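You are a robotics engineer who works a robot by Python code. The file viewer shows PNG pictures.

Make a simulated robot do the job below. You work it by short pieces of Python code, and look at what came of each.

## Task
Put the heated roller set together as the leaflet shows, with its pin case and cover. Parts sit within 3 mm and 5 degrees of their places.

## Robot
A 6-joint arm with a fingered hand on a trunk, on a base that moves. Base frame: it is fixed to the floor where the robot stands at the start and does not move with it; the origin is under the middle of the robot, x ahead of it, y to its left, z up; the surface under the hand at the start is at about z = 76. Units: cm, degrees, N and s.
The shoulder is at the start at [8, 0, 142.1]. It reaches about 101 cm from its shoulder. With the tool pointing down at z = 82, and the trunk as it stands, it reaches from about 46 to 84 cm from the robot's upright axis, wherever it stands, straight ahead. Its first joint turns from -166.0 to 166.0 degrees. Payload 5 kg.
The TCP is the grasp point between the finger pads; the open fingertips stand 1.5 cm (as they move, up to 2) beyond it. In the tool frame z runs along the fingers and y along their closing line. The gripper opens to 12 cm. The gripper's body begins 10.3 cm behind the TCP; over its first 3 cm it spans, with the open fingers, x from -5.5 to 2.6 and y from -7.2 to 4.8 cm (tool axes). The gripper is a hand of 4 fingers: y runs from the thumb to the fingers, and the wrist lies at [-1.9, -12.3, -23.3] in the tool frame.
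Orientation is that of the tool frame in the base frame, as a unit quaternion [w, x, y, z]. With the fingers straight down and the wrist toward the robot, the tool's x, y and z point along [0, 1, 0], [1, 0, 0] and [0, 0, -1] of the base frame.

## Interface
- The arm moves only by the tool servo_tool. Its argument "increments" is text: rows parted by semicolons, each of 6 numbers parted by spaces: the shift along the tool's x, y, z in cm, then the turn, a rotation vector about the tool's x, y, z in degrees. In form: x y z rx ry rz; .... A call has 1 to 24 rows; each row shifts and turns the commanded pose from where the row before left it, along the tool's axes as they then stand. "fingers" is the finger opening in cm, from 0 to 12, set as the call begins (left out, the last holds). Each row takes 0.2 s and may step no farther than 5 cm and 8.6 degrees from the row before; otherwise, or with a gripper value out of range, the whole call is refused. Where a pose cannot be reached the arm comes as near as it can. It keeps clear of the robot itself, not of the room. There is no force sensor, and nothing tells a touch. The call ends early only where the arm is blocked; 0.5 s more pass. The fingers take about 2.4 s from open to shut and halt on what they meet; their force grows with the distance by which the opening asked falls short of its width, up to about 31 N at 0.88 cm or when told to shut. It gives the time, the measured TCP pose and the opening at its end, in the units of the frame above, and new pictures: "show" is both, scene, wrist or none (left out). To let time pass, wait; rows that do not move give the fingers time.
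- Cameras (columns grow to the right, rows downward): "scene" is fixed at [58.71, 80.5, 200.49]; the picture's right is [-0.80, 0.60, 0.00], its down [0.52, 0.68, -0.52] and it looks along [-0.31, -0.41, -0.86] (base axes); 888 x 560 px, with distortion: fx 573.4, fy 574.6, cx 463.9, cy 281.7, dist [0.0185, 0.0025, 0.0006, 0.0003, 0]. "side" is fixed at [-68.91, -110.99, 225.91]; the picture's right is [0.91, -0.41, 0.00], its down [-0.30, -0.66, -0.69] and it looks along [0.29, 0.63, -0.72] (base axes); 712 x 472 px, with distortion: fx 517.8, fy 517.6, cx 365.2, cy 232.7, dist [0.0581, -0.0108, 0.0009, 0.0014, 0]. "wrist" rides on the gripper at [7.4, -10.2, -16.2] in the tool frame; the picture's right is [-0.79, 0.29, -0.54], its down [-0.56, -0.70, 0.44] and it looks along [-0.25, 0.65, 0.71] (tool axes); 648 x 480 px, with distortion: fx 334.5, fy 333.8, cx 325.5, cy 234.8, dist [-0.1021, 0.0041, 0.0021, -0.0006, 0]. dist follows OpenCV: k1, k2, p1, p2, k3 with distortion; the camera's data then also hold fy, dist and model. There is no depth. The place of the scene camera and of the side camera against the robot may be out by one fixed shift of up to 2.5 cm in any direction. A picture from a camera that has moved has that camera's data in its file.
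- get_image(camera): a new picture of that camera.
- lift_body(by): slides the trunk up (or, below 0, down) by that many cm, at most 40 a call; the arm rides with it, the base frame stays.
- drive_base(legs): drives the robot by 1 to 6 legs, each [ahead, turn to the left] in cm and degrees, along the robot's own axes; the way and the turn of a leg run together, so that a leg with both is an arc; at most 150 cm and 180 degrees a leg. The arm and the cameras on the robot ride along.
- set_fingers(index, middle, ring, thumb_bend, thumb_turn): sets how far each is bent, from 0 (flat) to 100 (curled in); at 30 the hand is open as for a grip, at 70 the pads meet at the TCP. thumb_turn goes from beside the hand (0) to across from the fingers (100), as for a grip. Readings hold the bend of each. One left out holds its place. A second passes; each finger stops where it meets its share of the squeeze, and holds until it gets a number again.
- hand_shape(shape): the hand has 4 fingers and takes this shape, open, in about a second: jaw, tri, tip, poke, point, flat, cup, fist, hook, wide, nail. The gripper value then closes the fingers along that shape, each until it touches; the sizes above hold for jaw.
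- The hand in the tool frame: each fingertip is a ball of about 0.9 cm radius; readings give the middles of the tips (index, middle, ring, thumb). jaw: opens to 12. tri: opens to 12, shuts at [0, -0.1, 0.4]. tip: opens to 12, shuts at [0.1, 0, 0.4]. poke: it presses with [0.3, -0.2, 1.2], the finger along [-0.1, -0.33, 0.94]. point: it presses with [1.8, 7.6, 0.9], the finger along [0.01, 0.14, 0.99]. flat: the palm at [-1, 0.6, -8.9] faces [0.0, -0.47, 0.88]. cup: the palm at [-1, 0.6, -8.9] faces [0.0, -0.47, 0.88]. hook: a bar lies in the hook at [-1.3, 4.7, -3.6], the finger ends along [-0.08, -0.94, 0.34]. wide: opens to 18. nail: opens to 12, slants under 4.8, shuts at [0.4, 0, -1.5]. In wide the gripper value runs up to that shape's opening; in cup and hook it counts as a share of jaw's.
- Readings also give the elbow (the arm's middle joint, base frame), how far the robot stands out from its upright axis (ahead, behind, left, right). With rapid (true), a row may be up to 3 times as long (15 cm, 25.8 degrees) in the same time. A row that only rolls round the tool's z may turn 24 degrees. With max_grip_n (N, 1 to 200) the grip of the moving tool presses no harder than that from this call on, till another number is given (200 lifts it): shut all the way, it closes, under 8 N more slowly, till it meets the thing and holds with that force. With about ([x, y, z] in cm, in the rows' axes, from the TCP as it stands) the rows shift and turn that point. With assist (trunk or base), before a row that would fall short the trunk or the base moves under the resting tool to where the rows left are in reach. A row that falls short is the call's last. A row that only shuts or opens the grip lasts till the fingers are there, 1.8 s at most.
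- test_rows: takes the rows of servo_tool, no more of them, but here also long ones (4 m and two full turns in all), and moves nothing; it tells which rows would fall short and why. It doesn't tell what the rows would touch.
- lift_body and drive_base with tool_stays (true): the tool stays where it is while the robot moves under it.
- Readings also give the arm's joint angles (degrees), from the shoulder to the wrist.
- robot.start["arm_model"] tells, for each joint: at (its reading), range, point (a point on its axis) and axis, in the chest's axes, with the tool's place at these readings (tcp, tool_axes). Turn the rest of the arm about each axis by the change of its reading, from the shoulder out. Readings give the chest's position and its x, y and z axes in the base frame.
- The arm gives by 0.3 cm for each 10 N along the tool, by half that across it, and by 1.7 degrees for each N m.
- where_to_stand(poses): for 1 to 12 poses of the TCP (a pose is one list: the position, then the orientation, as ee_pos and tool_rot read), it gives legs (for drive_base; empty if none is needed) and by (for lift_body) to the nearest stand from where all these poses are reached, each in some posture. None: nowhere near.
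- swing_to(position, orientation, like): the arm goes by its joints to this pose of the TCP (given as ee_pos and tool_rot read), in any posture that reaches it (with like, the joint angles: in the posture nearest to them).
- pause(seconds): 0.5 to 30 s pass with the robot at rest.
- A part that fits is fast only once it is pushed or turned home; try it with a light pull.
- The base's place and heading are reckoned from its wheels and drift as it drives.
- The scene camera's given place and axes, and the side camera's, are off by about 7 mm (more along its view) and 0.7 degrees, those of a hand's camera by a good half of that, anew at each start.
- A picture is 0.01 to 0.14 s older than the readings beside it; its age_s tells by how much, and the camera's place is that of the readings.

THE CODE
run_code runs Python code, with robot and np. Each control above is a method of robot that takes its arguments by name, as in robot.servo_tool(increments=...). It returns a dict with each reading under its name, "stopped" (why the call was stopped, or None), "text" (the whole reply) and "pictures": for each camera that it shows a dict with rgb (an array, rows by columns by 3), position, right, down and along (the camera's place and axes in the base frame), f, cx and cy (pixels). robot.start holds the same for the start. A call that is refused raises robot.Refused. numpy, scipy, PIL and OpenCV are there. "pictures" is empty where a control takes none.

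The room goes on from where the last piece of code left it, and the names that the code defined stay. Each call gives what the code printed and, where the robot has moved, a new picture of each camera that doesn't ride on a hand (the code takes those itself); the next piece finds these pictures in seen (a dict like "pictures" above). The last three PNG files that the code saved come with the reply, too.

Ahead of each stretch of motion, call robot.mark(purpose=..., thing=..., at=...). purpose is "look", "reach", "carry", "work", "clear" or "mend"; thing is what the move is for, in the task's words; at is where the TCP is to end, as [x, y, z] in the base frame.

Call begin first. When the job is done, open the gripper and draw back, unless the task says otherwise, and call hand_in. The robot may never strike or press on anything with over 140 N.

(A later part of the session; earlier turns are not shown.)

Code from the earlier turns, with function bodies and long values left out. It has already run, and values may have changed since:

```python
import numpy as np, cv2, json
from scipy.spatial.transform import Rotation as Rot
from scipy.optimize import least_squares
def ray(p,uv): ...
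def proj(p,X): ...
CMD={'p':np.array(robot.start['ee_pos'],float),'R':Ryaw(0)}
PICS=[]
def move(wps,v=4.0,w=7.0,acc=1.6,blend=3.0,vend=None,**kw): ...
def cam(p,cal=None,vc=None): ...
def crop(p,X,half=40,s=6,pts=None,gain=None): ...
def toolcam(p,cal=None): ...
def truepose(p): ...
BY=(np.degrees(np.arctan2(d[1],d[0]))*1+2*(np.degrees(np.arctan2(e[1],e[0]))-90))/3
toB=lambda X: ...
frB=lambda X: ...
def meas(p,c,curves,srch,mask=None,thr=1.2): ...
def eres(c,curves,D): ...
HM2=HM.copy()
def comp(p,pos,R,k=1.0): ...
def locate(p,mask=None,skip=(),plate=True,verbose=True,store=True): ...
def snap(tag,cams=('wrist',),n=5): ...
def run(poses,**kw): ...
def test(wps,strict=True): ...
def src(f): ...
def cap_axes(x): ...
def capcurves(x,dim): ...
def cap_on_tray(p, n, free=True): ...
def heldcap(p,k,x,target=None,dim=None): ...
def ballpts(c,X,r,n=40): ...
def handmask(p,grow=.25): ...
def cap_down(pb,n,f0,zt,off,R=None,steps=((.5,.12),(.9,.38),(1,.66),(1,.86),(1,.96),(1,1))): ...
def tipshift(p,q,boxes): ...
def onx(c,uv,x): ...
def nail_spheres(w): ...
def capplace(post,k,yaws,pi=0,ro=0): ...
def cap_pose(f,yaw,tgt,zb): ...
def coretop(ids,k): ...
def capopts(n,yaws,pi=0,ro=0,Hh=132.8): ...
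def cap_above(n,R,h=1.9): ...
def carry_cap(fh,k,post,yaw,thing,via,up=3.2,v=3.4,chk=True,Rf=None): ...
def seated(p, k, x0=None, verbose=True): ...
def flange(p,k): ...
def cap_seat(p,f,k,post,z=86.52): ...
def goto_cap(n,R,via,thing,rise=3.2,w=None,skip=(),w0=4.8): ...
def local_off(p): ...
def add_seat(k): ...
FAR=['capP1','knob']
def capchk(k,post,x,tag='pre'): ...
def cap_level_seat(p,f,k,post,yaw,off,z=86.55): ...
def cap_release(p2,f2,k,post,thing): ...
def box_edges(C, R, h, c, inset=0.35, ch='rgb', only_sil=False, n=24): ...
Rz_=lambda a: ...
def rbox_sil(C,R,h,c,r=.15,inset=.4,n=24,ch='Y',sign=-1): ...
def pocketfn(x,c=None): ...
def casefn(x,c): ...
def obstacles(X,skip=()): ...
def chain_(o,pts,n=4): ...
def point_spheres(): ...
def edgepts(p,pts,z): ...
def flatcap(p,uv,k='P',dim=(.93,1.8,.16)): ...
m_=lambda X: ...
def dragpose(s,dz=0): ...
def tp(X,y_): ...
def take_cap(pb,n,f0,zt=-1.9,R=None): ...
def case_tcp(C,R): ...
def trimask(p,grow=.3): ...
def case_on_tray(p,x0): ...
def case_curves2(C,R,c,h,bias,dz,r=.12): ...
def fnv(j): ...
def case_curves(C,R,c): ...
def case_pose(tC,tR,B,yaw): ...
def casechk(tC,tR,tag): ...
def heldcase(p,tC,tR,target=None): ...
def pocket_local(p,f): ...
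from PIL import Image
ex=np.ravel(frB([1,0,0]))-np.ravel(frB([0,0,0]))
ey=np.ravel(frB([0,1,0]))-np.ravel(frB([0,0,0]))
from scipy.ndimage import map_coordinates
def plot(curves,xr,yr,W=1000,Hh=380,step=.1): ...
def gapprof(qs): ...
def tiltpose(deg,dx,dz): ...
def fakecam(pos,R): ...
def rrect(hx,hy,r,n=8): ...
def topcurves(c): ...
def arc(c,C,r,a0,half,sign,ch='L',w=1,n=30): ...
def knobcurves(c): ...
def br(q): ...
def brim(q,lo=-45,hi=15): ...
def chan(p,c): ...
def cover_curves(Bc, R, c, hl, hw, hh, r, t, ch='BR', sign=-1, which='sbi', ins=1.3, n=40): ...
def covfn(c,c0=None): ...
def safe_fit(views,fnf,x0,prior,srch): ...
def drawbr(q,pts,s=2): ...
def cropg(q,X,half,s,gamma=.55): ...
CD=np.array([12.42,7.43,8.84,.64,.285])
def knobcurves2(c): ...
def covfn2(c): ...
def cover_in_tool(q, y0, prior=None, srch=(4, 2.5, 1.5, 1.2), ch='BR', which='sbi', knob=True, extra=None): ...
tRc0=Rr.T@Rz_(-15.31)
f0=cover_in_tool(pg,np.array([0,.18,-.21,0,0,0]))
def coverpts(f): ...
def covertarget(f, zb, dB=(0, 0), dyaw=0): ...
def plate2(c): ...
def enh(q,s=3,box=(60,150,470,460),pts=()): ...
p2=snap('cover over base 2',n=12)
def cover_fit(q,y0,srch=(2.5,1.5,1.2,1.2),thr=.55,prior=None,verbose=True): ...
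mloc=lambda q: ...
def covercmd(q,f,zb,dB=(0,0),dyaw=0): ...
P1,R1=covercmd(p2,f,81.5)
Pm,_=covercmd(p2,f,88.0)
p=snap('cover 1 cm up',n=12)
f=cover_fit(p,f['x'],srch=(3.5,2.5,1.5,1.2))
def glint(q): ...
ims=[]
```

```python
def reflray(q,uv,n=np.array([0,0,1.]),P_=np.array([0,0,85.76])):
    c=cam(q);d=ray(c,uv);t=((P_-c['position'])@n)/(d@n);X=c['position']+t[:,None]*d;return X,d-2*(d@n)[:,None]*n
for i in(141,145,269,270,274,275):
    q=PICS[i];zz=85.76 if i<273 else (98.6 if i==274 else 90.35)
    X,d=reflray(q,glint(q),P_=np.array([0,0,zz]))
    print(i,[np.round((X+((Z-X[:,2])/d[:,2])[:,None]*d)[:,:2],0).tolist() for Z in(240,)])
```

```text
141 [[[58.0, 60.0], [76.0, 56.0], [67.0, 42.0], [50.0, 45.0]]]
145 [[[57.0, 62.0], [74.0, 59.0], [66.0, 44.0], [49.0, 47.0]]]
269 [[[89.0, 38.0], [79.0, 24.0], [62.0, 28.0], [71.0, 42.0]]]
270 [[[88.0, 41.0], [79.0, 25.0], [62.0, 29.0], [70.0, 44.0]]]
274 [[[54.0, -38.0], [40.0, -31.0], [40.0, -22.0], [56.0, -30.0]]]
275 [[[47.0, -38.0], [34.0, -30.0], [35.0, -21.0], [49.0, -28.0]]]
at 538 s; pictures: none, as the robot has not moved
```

```python
for i in(141,145,269,270,272,274,275):
    q=PICS[i];zz={272:88.85,274:98.6,275:90.35}.get(i,85.76)
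    X,d=reflray(q,glint(q),P_=np.array([0,0,zz]))
    print(i,X.mean(0),np.round(np.degrees(d[:,:2]/d[:,2:]),1).tolist())
```

```text
141 [71.39  7.29 85.76] [[-4.6, 19.0], [1.0, 17.9], [-2.0, 13.1], [-7.3, 14.3]]
145 [71.25  6.62 85.76] [[-5.3, 20.4], [0.7, 19.2], [-2.2, 14.2], [-7.8, 15.4]]
269 [61.25 10.17 85.76] [[9.5, 10.3], [6.6, 5.6], [1.0, 6.8], [3.9, 11.3]]
270 [60.77  9.63 85.76] [[9.6, 11.3], [6.7, 6.3], [1.0, 7.5], [3.6, 12.5]]
272 [61.29  9.94 88.85] [[11.2, 12.2], [8.0, 7.1], [2.3, 8.4], [5.0, 13.4]]
274 [ 40.3  -26.59  98.6 ] [[5.1, -4.4], [0.3, -1.9], [0.2, 1.6], [5.9, -1.3]]
275 [ 40.39 -26.51  90.35] [[2.3, -3.9], [-2.3, -1.4], [-1.8, 1.9], [3.1, -0.7]]
at 538 s; pictures: none, as the robot has not moved
```

```python
def strip(q,kind,a0,a1,z,lo,hi,n=121):
    c=cam(q);s=np.linspace(lo,hi,n);A=0;ts=np.linspace(a0,a1,25)
    for t in ts:
        X=np.c_[s,np.full(n,t),np.full(n,z)] if kind=='x' else np.c_[np.full(n,t),s,np.full(n,z)]
        uv=proj(c,frB(X));A=A+np.stack([map_coordinates(q['f32'][...,k],[uv[:,1],uv[:,0]],order=3) for k in range(3)],1)/len(ts)
    return s,A
def striplot(q,z):
    cols=[(220,0,0),(0,160,0),(0,0,230)];out=[]
    for kind,lo,hi,st in(('x',-8.6,-6.2,((4,7),(-4,0),(-12.5,-8.5))),('y',11.4,9.0,((-6,-4.5),(-.5,2),(3,5.8)))):
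        cs=[]
        for (a0,a1),col in zip(st,cols):
            s,A=strip(q,kind,a0,a1,z,lo,hi);cs+=[(s,A[:,1],col,1),(s,110+7*(A[:,2]-A[:,1]),col,2)]
        out.append(plot(cs,(lo,hi),(20,220),W=1200,Hh=480))
    return np.vstack(out)
print(np.ravel(toB(cam(p)['position'])),np.ravel(toB(cam(p2)['position'])))
Image.fromarray(striplot(p,80.3)).save('c1.png')
# the same walls in the picture on the tray, in the cover's own frame at the bottom's height
def strip_cov(q,f,kind,a0,a1,lo,hi,n=121):
    c=toolcam(q);s=np.linspace(lo,hi,n);A=0;ts=np.linspace(a0,a1,25)
    for t in ts:
        X=np.c_[s,np.full(n,t)] if kind=='x' else np.c_[np.full(n,t),s]
        uv=proj(c,f['tB']+np.c_[-X[:,1],X[:,0],np.zeros(n)]@f['tR'].T);A=A+np.stack([map_coordinates(q['f32'][...,k],[uv[:,1],uv[:,0]],order=3) for k in range(3)],1)/len(ts)
    return s,A
def striplot_cov(q,f,off=0,g=7):
    cols=[(220,0,0),(0,160,0),(0,0,230)];out=[]
    for kind,lo,hi,st in(('x',-8.8,-6.4,((6,9),(-2,2),(-10.5,-6.5))),('y',13.8,11.4,((-6,-4.5),(-.5,2),(3,5.8)))):
        cs=[]
        for (a0,a1),col in zip(st,cols):
            s,A=strip_cov(q,f,kind,a0,a1,lo,hi);cs+=[(s,A[:,1],col,1),(s,110+off+g*(A[:,2]-A[:,1]),col,2)]
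        out.append(plot(cs,(lo,hi),(20,220),W=1200,Hh=480))
    return np.vstack(out)
f270=cover_fit(PICS[270],f0['x'],verbose=False)
Image.fromarray(striplot_cov(PICS[270],f270,60)).save('c2.png')
```

```text
[ -5.84   9.25 108.74] [ -6.68   8.91 116.97]
at 538 s; pictures: c1.png, c2.png
```

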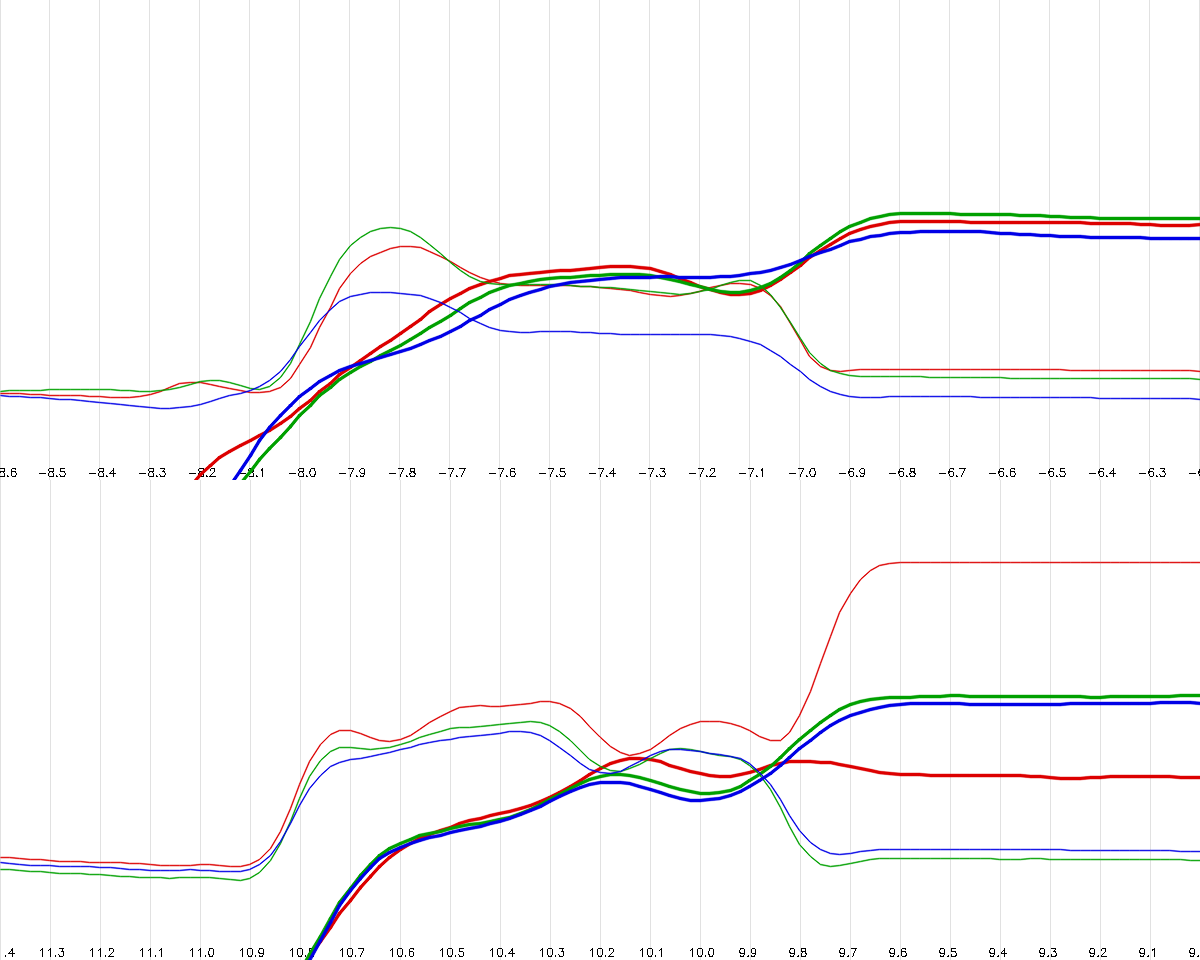

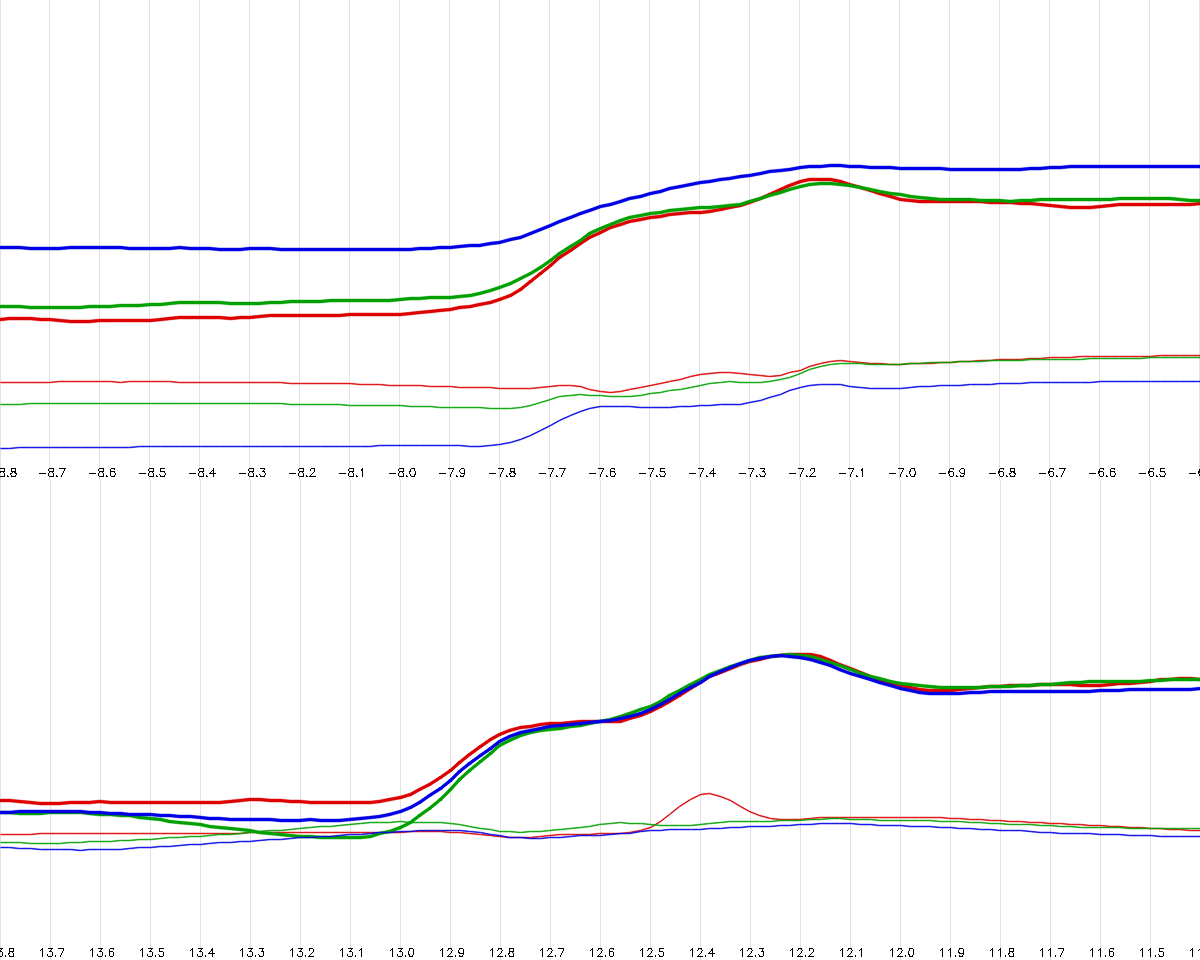

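```python
def covpose(y):
    R=Rot.from_rotvec(np.radians(y[3:6])).as_matrix()@tRc0;return y[:3]-R[:,2]*(87.57-76.92),R
def edge_pts(y,c,kind,a,s,t0,t1,n=40):
    B_,R=covpose(y);hl,hw,hh,r,t=CD;h=(hl,hw);v=R.T@(c['position']-B_);b=1-a
    P_=np.zeros((n,3));P_[:,b]=np.linspace(t0,t1,n);u=np.zeros(3);u[a]=s;e=np.zeros(3);e[b]=1
    if kind=='s':
        P_[:,a]=s*(h[a]-r);P_[:,2]=hh-r;d=np.cross(e,P_[0]-v);d/=np.linalg.norm(d);d*=np.sign(d@u);X=P_+r*d;Xo=X+.1*d
    elif kind=='i': P_[:,a]=s*(h[a]-t);X=P_;Xo=X+.1*u
    uv=proj(c,B_+X@R.T);tt=np.gradient(uv,axis=0);nn=np.c_[tt[:,1],-tt[:,0]];nn/=np.linalg.norm(nn,axis=1,keepdims=True);nn*=np.sign(((proj(c,B_+Xo@R.T)-uv)*nn).sum(1))[:,None]
    return uv,nn
SEG=[('s',0,-1,-6,-1),('s',0,-1,3.5,6.3),('s',1,-1,-11,-5),('s',1,-1,-4,3),('s',1,-1,5,11),('s',0,1,-6.3,-4),('s',1,1,-10.5,-5),('s',1,1,-5,2),('i',1,1,-11.3,-6),('i',1,1,-5,4),('i',0,1,-6.3,-3.6),('i',0,-1,-5,0),('i',0,-1,1,6),('i',1,-1,-10,-3),('i',1,-1,4,11)]
def profs(q,y,half=6):
    c=toolcam(q);s=np.linspace(-half,half,97);o=[]
    I=q['f32'];ch=I[...,2]-.5*(I[...,0]+I[...,1])
    for sg in SEG:
        uv,nn=edge_pts(y,c,*sg);S_=uv[:,None]+s[None,:,None]*nn[:,None]
        v=map_coordinates(ch,[S_[...,1],S_[...,0]],order=3);gr=v[:,8:]-v[:,:-8];gr=np.sort(gr,0)[8:-8].mean(0);o.append((s[4:-4],gr*(-1 if sg[0]=='s' else 1)))
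    return o
ymid=np.array([-.03,.2,-.4,-1.95,1.1,-.98])
f272=cover_fit(PICS[272],np.array([0,.27,-.38,-1.1,-.3,0]),verbose=False)
PR=[profs(PICS[270],f270['x']),profs(PICS[272],f272['x']),profs(PICS[274],ymid),profs(PICS[275],ymid)]
def profsheet(PR):
    cols=[(150,150,150),(0,0,0),(220,0,0),(0,0,230),(0,160,0),(200,120,0)];ims=[]
    for k,sg in enumerate(SEG):
        im=plot([(pr_[k][0],pr_[k][1]/max(np.abs(pr_[k][1]).max(),.3),cols[j],2) for j,pr_ in enumerate(PR)],(-6,6),(-1.1,1.1),W=540,Hh=280,step=1)
        cv2.line(im,(270,0),(270,280),(0,0,0),1);cv2.putText(im,'%d %s'%(k,sg),(5,15),0,.5,(0,0,0),1);ims.append(im)
    return np.vstack([np.hstack(ims[i:i+3]) for i in range(0,15,3)])
Image.fromarray(profsheet(PR)).save('c1.png')
```

```text
at 538 s; pictures: c1.png
```

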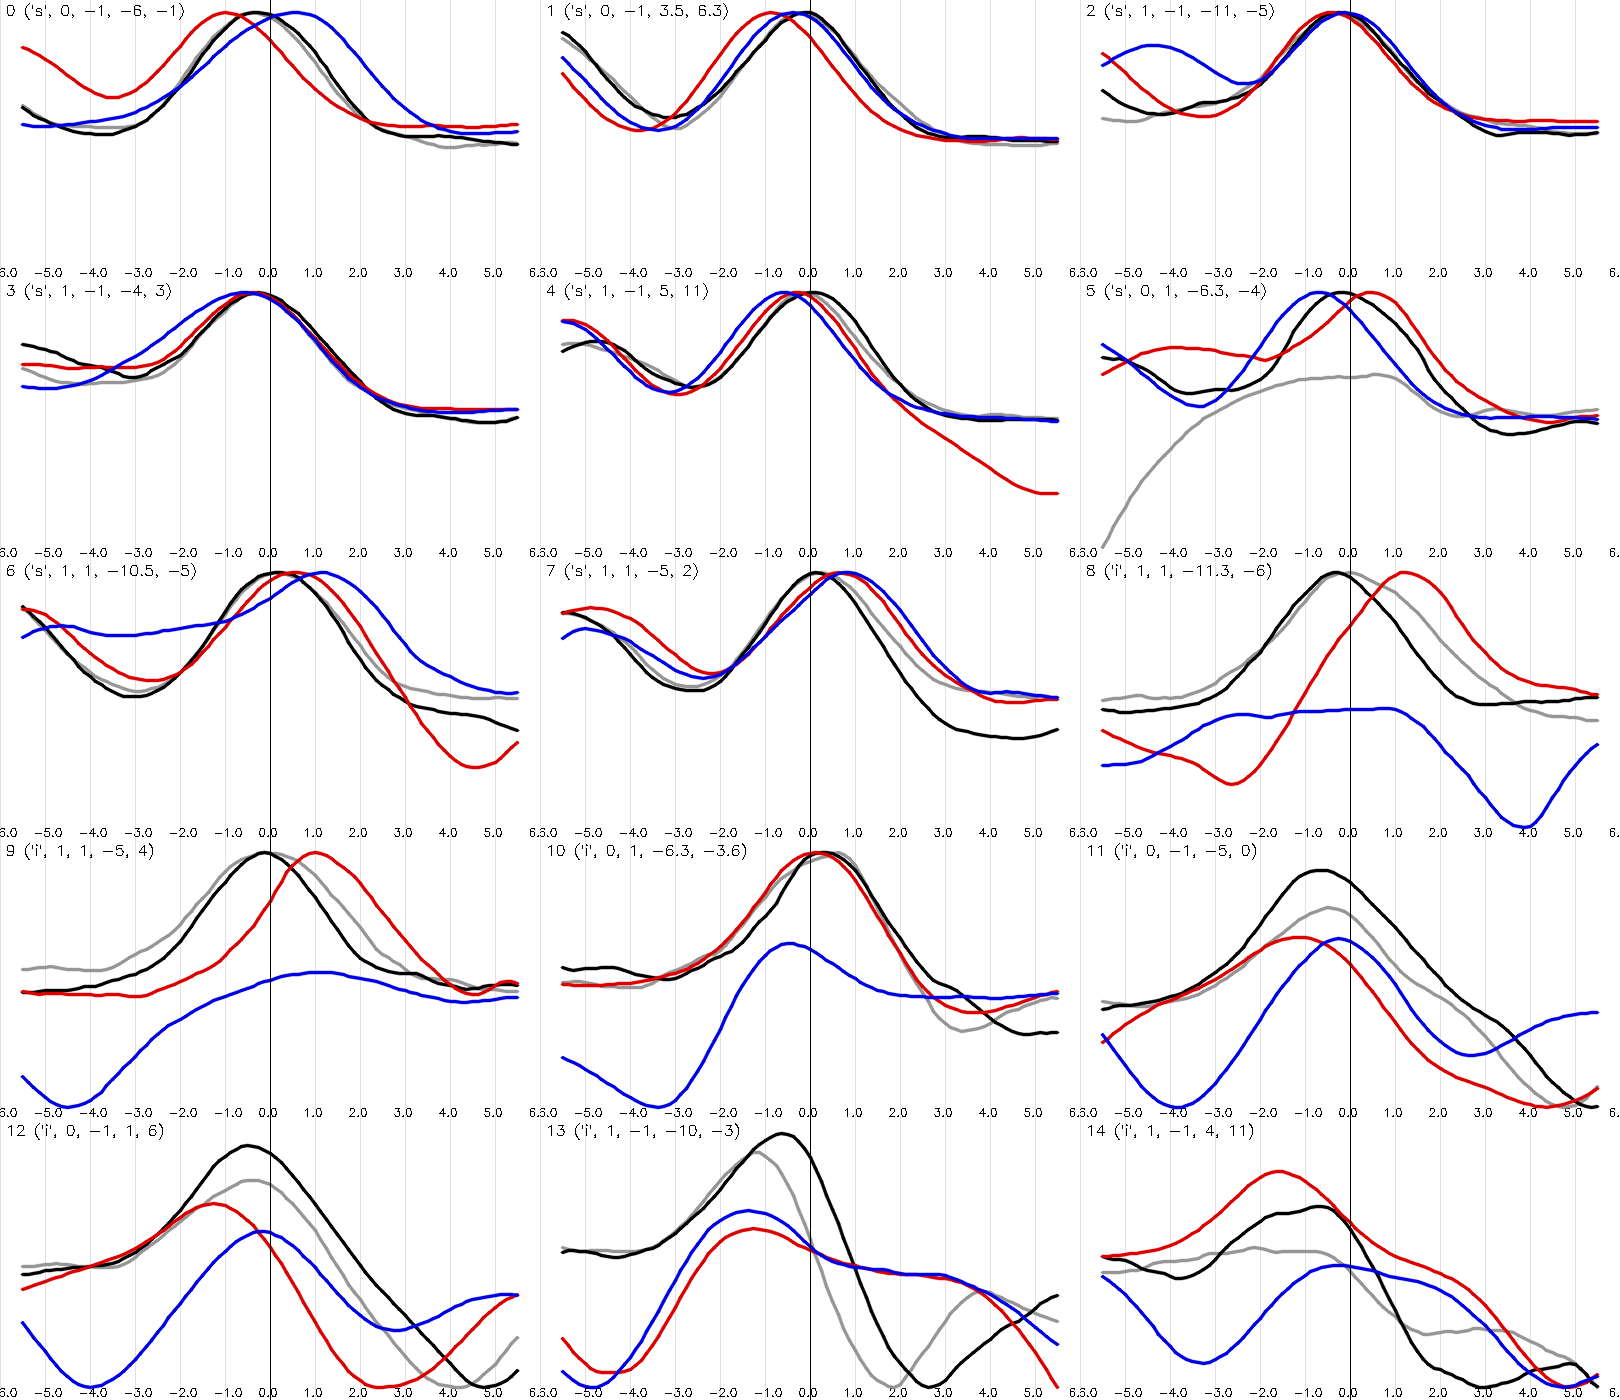

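```python
REF=np.array([-.25,-.1,-.25,-.25,0,-.2,.15,.15,-.15,-.05,.35,-.5,-.45,-.35,-.35])
def solve_prof(q,y0,obs,prior=np.array([.04,.04,.04,2,2,2.]),yp=None):
    c=toolcam(q);yp=y0 if yp is None else yp;base={k:edge_pts(y0,c,*SEG[k]) for k in obs}
    def res(y): return np.r_[[(((edge_pts(y,c,*SEG[k])[0]-base[k][0])*base[k][1]).sum(1).mean()-(v[0]-REF[k]))/v[1] for k,v in obs.items()],(y-yp)/prior]
    s=least_squares(res,y0);sd=np.sqrt(np.diag(np.linalg.inv(s.jac.T@s.jac)));print('y',s.x,'sd',sd,'res',np.round(s.fun,1));return mkf(q,s.x)
def mkf(q,x):
    B_,R=covpose(x);a_,Rr=truepose(q);f=dict(x=x,tB=B_,tR=R,B=a_+Rr@B_,R=Rr@R)
    f['yaw']=np.degrees(np.arctan2(f['R'][1,0],f['R'][0,0]));f['b']=np.ravel(toB(f['B']))-[0,-2.19,0];up=Rz_(-BY)@f['R'][:,2]
    cs=[np.ravel(toB(f['B']+f['R']@[-sy*12.13,sx*7.14,0]))-[sx*7.14,-2.19+sy*12.13,0] for sx,sy in((-1,1),(1,1),(1,-1),(-1,-1))]
    print('  off plate centre',f['b'],'yaw off %.2f'%(f['yaw']-BY+90),'lean in B',np.degrees(up[:2]),'corners',*cs);return f
o274={0:(-1,.2),1:(-.9,.2),2:(-.4,.2),3:(-.35,.2),4:(-.3,.2),5:(.5,.4),6:(.55,.25),7:(.65,.2),8:(1.2,.35),9:(1.0,.2),10:(.15,.3),11:(-1.15,.3),12:(-1.25,.3),13:(-1.3,.3),14:(-1.55,.3)}
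o275={1:(-.3,.2),2:(-.2,.2),3:(-.5,.25),4:(-.55,.2),5:(-.65,.3),6:(1.0,.5),7:(.8,.2),11:(-.25,.4),12:(-.2,.4),13:(-1.35,.3)}
fa=solve_prof(PICS[274],ymid,o274,yp=np.array([-.03,.22,-.38,-2,1,-1]));fb=solve_prof(p,ymid,o275,yp=fa['x'],prior=np.array([.02,.02,.02,1,1,1]))
Image.fromarray(np.hstack([crop(PICS[i],(330,300),40,8) for i in(272,274,275)])).save('c1.png')
```

```text
y [-0.07  0.2  -0.4  -2.42  1.24 -1.  ] sd [0.01 0.01 0.02 0.09 0.07 0.04] res [-0.8  0.9 -0.1 -0.5  0.5 -1.7  0.4  0.1 -0.8 -0.2  1.3 -0.3  0.6 -0.7  0.7 -0.9 -0.5 -0.5 -0.2  0.1 -0. ]
  off plate centre [ 0.11  0.06 89.78] yaw off 0.79 lean in B [-1.67 -0.95] corners [-0.05 -0.04 89.76] [-0.06  0.15 90.18] [ 0.28  0.16 89.79] [ 0.28 -0.03 89.37]
y [-0.06  0.21 -0.41 -2.28  1.5  -1.1 ] sd [0.01 0.01 0.01 0.13 0.09 0.05] res [ 0.1  0.1 -0.1  0.2 -0.3 -0.1 -0.  -0.4  0.  -0.   0.1  0.3 -0.3  0.1  0.3 -0.1]
  off plate centre [-0.01  0.11 81.47] yaw off 0.33 lean in B [ 0.15 -0.65] corners [-0.07  0.07 81.63] [-0.08  0.15 81.59] [ 0.06  0.16 81.32] [ 0.06  0.08 81.35]
at 538 s; pictures: c1.png
```

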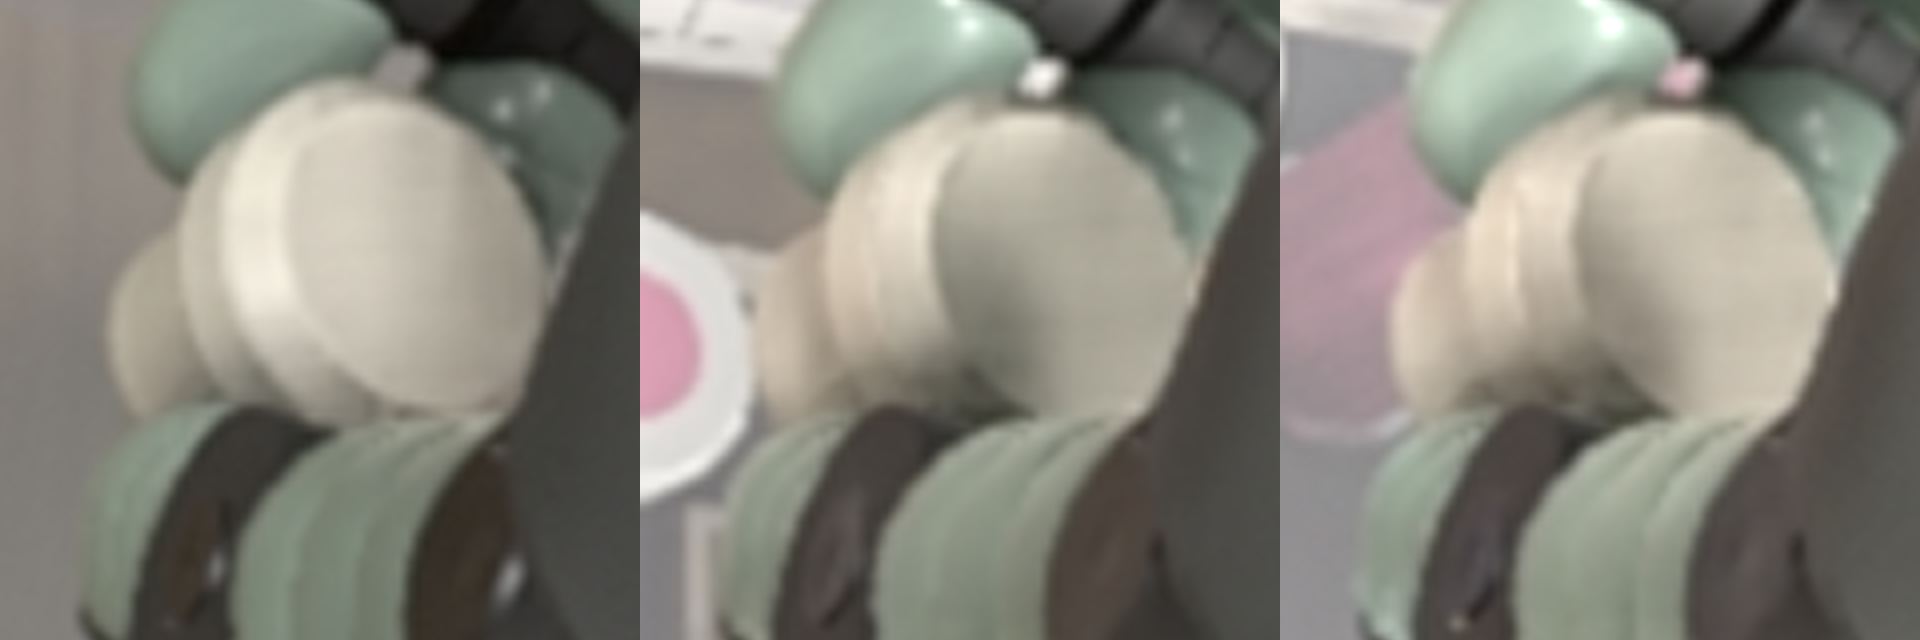

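```python
f=fb;P1,R1=covercmd(p,f,80.75,dB=(-.01,0));print(P1-CMD['p'])
move([(P1,R1)],v=.5,acc=.3,w=.5)
p=snap('cover at plate edge',n=12);locate(p,mask=mloc(p),skip=FAR);fq=mkf(p,f['x'])
Image.fromarray(striplot(p,80.3)).save('c1.png')
Image.fromarray(profsheet([PR[0],PR[1],profs(PICS[275],f['x']),profs(p,f['x'])])).save('c2.png')
```

```text
[-0.03  0.02 -0.72]
t 538.5 pos [40.63, -38.9, 91.03] err [-0.19 -0.02 -0.28] rot err [-0.24  0.1  -0.2 ] w 2.07 H 138.89 stop None q [49.6, 8.5, 0.0, 115.4, -1.2, -89.3, -1.0]
view 276 vc [-0.06  0.22 -0.12  0.01  0.02  0.02] sd [0.02 0.02 0.03] plate n 82 rms 0.08 capU3[-0.3  0.1] capU4[ 0.4 -0. ] capT4[-0.3  0. ]
  true-cmd [-0.25  0.08 -0.34] [-0.28  0.24 -0.17]
  off plate centre [ 0.08 -0.01 80.73] yaw off -0.13 lean in B [-0.15  0.25] corners [ 0.11  0.01 80.65] [ 0.11 -0.02 80.69] [ 0.05 -0.02 80.8 ] [ 0.05  0.01 80.76]
at 539 s; pictures: scene, side, c1.png, c2.png
```

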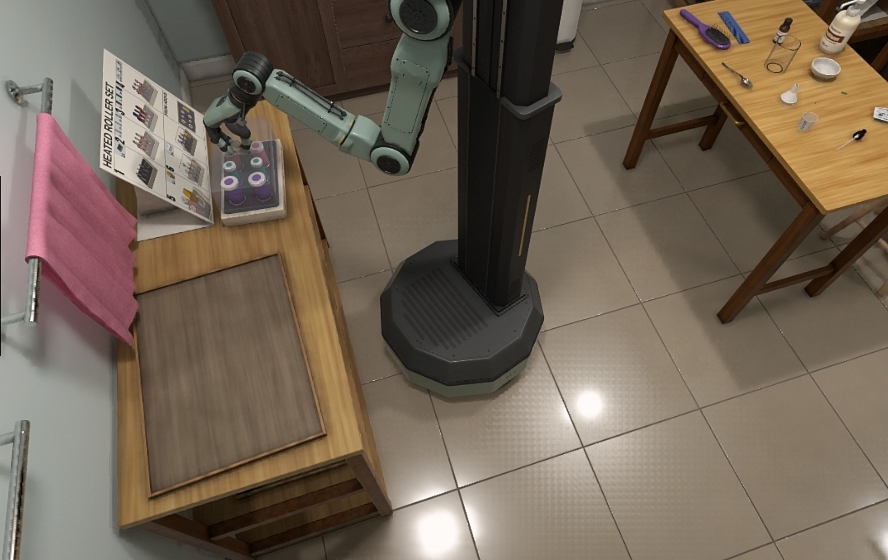

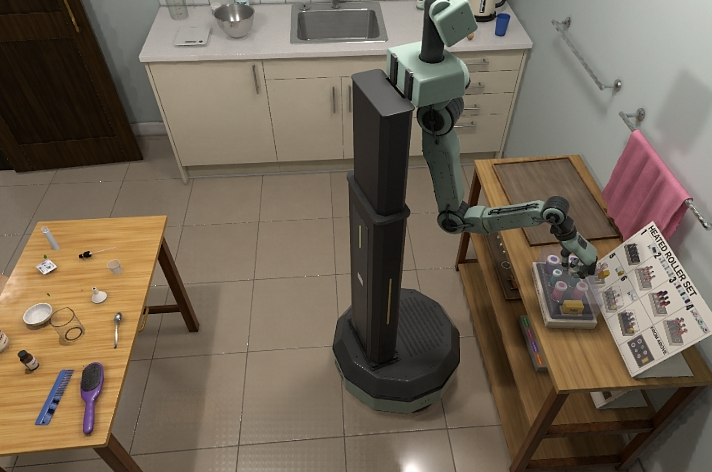

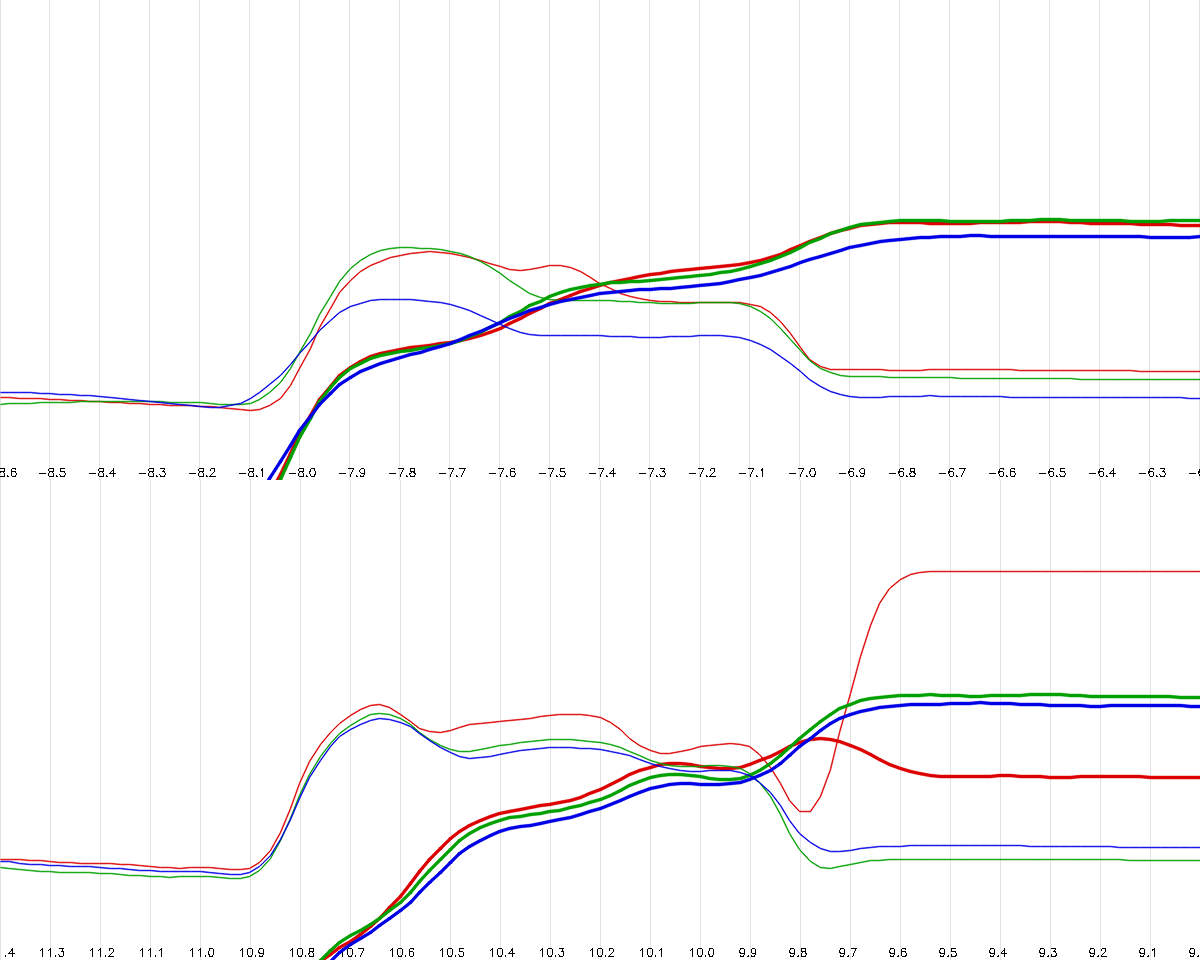

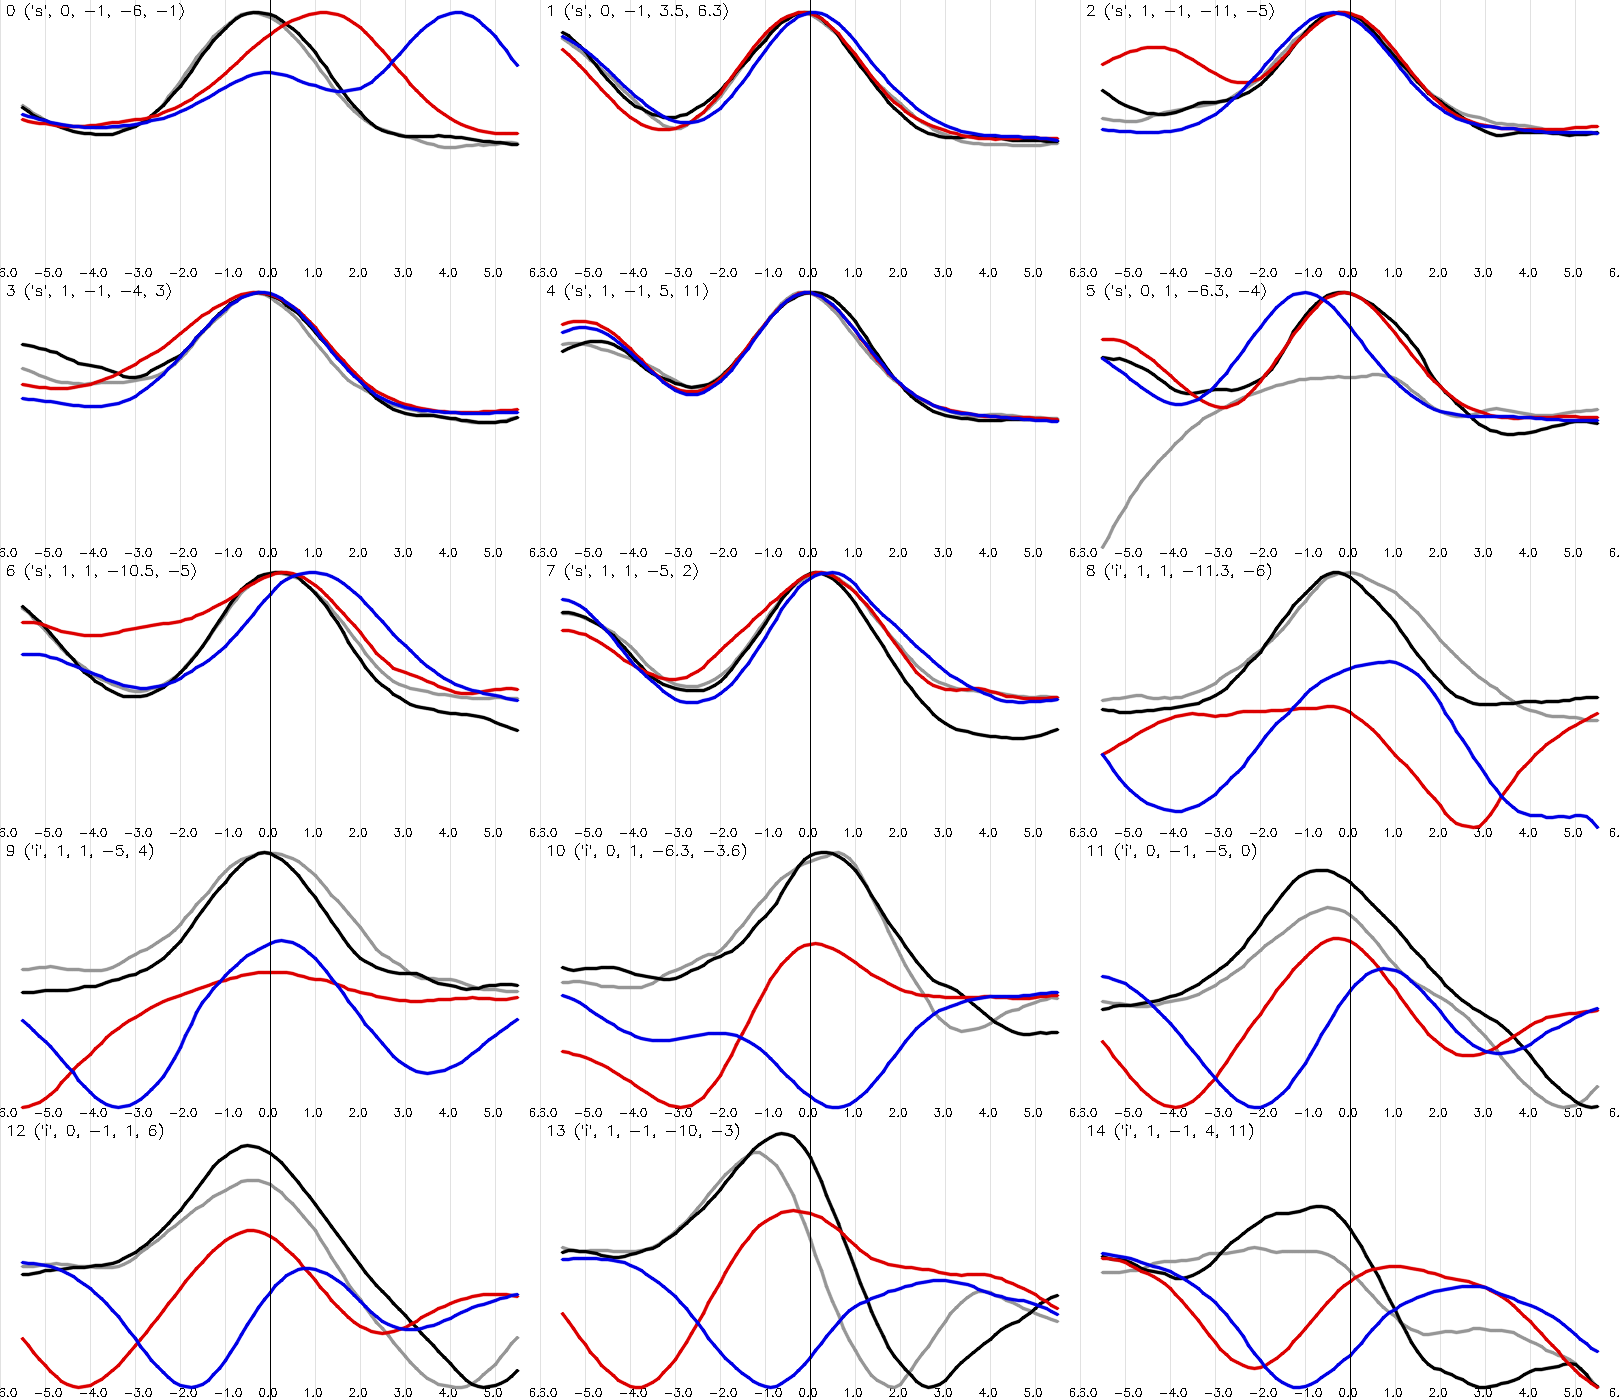

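```python
f=solve_prof(p,f['x'],{0:(-.05,.3),1:(.1,.2),2:(-.3,.2),3:(-.15,.2),4:(0,.2),5:(-1.0,.3),6:(.8,.5),7:(.4,.2),9:(.2,.4)},prior=np.array([.02,.02,.02,.5,.5,.5]))
P1,R1=covercmd(p,f,80.66,dB=(-.01,0));print(P1-CMD['p'])
run([((CMD['p']+P1)/2,R1),(P1,R1)])
p=snap('cover aligned',n=12);locate(p,mask=mloc(p),skip=FAR);fq=mkf(p,f['x'])
Image.fromarray(striplot(p,80.3)).save('c1.png')
Image.fromarray(profsheet([PR[0],PR[1],profs(PICS[276],f['x']),profs(p,f['x'])])[:1120]).save('c2.png')
```

```text
y [-0.07  0.2  -0.41 -2.28  1.81 -1.08] sd [0.01 0.01 0.01 0.19 0.12 0.05] res [ 0.3 -0.1  0.1 -0.5  0.   0.1 -0.2 -0.2  0.1 -0.3 -0.2 -0.2 -0.   0.6  0. ]
  off plate centre [ 0.1   0.04 80.73] yaw off -0.16 lean in B [-0.28 -0.03] corners [ 0.14  0.06 80.7 ] [ 0.14  0.02 80.77] [ 0.07  0.02 80.76] [ 0.07  0.06 80.69]
[-0.07 -0.01 -0.07]
t 539.2 pos [40.54, -38.82, 90.88] err [-0.2   0.07 -0.37] rot err [-0.05  0.41  0.26] w 2.07 H 138.89 stop None q [49.7, 8.7, 0.0, 115.2, -1.0, -89.8, -1.6]
view 277 vc [ 0.07  0.05 -0.08 -0.01 -0.02  0.14] sd [0.02 0.02 0.03] plate n 81 rms 0.09 capU3[-0.2  0.2] capU4[ 0.4 -0. ] capT4[-0.3  0. ]
  true-cmd [-0.25  0.14 -0.39] [-0.05  0.38  0.12]
  off plate centre [-0.07  0.08 80.61] yaw off 0.29 lean in B [ 0.22 -0.14] corners [-0.13  0.05 80.67] [-0.13  0.12 80.61] [-0.01  0.12 80.55] [-0.01  0.05 80.61]
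at 539 s; pictures: scene, side, c1.png, c2.png
```

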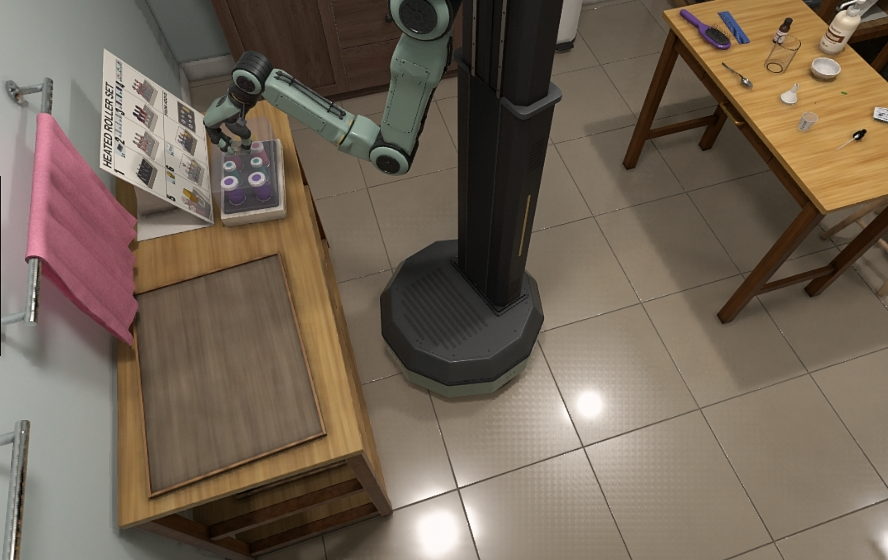

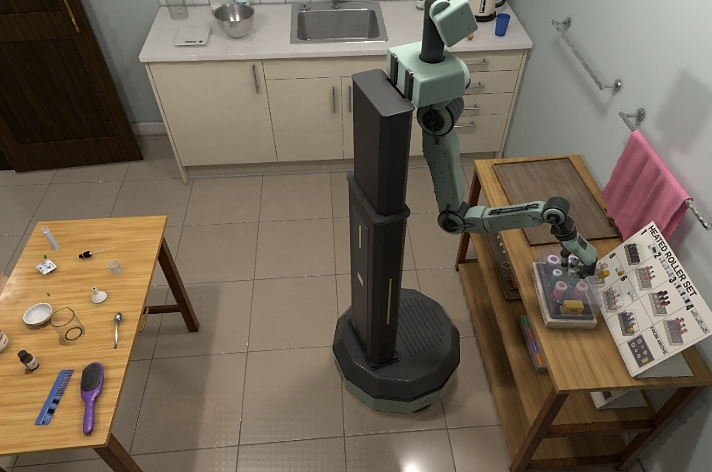

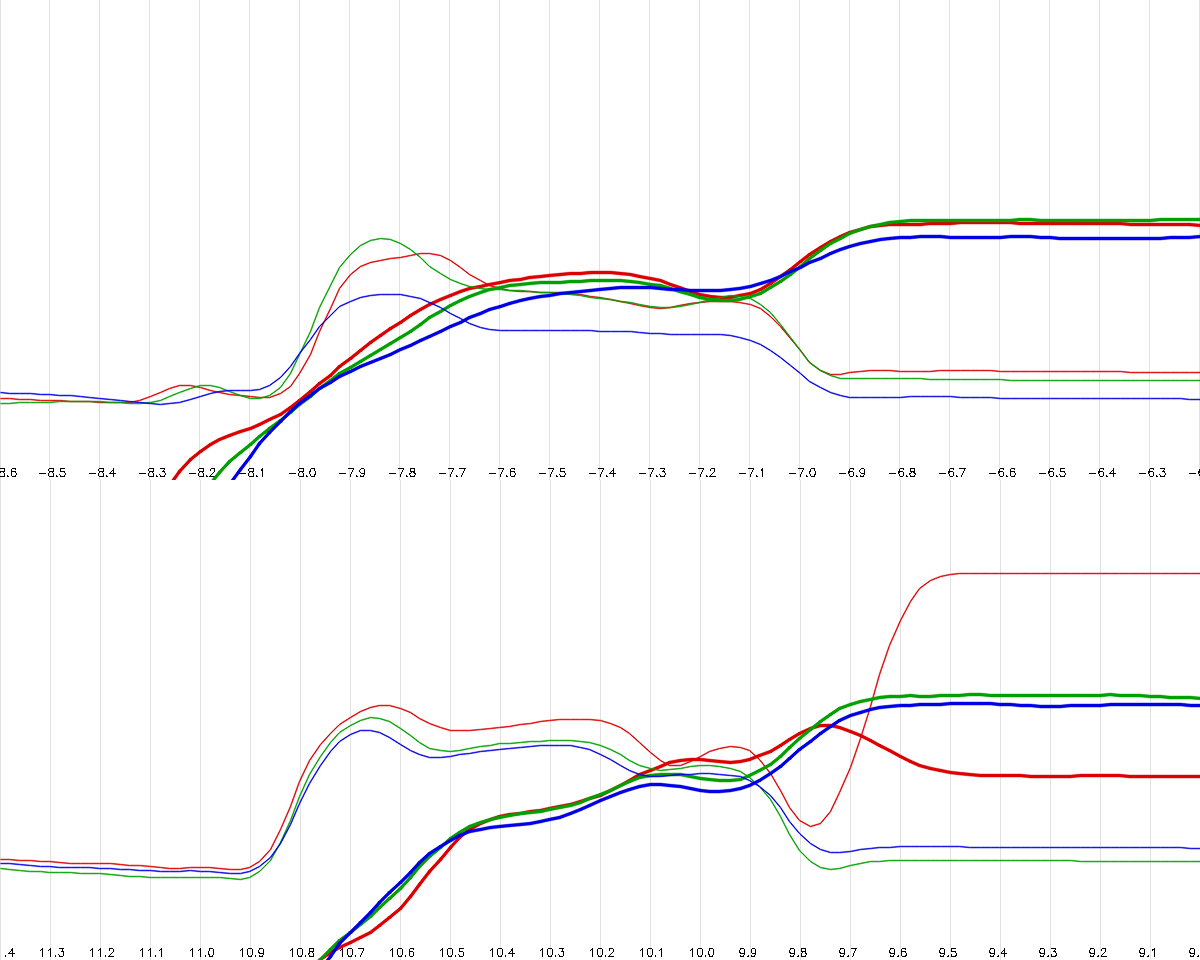

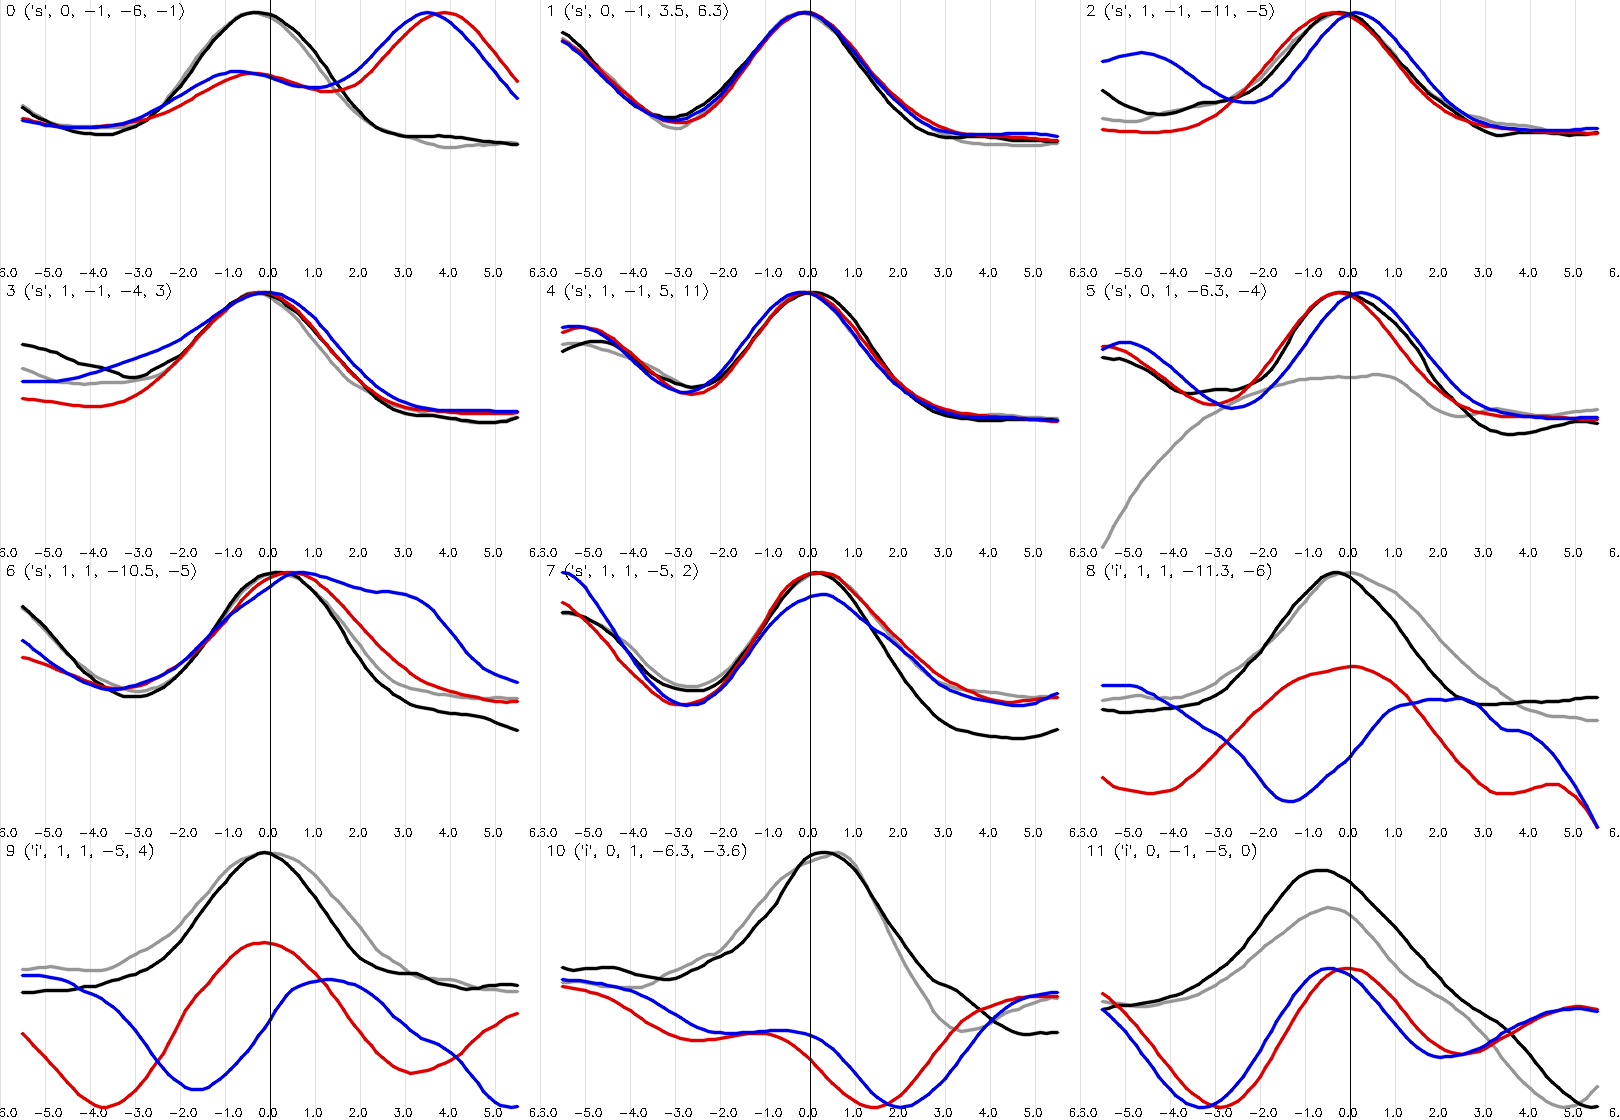

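```python
P0=CMD['p'].copy();R0_=CMD['R'].copy();R1=Rz_(-.14)@R0_;d=.035*ex-.015*ey
run([(P0+d*.8+[0,0,-.1],R1),(P0+d+[0,0,-.28],R1),(P0+d+[0,0,-.46],R1),(P0+d+[0,0,-.6],R1)])
p=snap('cover down',n=12);locate(p,mask=mloc(p),skip=FAR);fq=mkf(p,f['x'])
Image.fromarray(striplot(p,80.3)).save('c1.png')
Image.fromarray(profsheet([PR[0],PR[1],profs(PICS[277],f['x']),profs(p,f['x'])])[:1120]).save('c2.png')
Image.fromarray(crop(p,(265,300),200,4)[200:1440]).save('c3.png')
```

```text
t 540.5 pos [40.57, -38.96, 90.41] err [-0.2  -0.04 -0.24] rot err [-0.14  0.27 -0.36] w 1.98 H 138.92 stop None q [49.7, 8.4, 0.0, 114.5, -1.2, -88.7, -1.1]
view 278 vc [-0.01  0.1  -0.06  0.01  0.01  0.02] sd [0.02 0.02 0.03] plate n 83 rms 0.10 capU3[-0.2  0. ] capU4[ 0.4 -0.1] capT4[-0.3  0. ]
  true-cmd [-0.29  0.06 -0.27] [-0.12  0.25 -0.23]
  off plate centre [-0.01 -0.03 80.13] yaw off -0.21 lean in B [ 0.07 -0.14] corners [ 0.03 -0.01 80.17] [ 0.03 -0.06 80.15] [-0.05 -0.05 80.09] [-0.05 -0.01 80.11]
at 540 s; pictures: scene, side, c1.png, c2.png, c3.png
```

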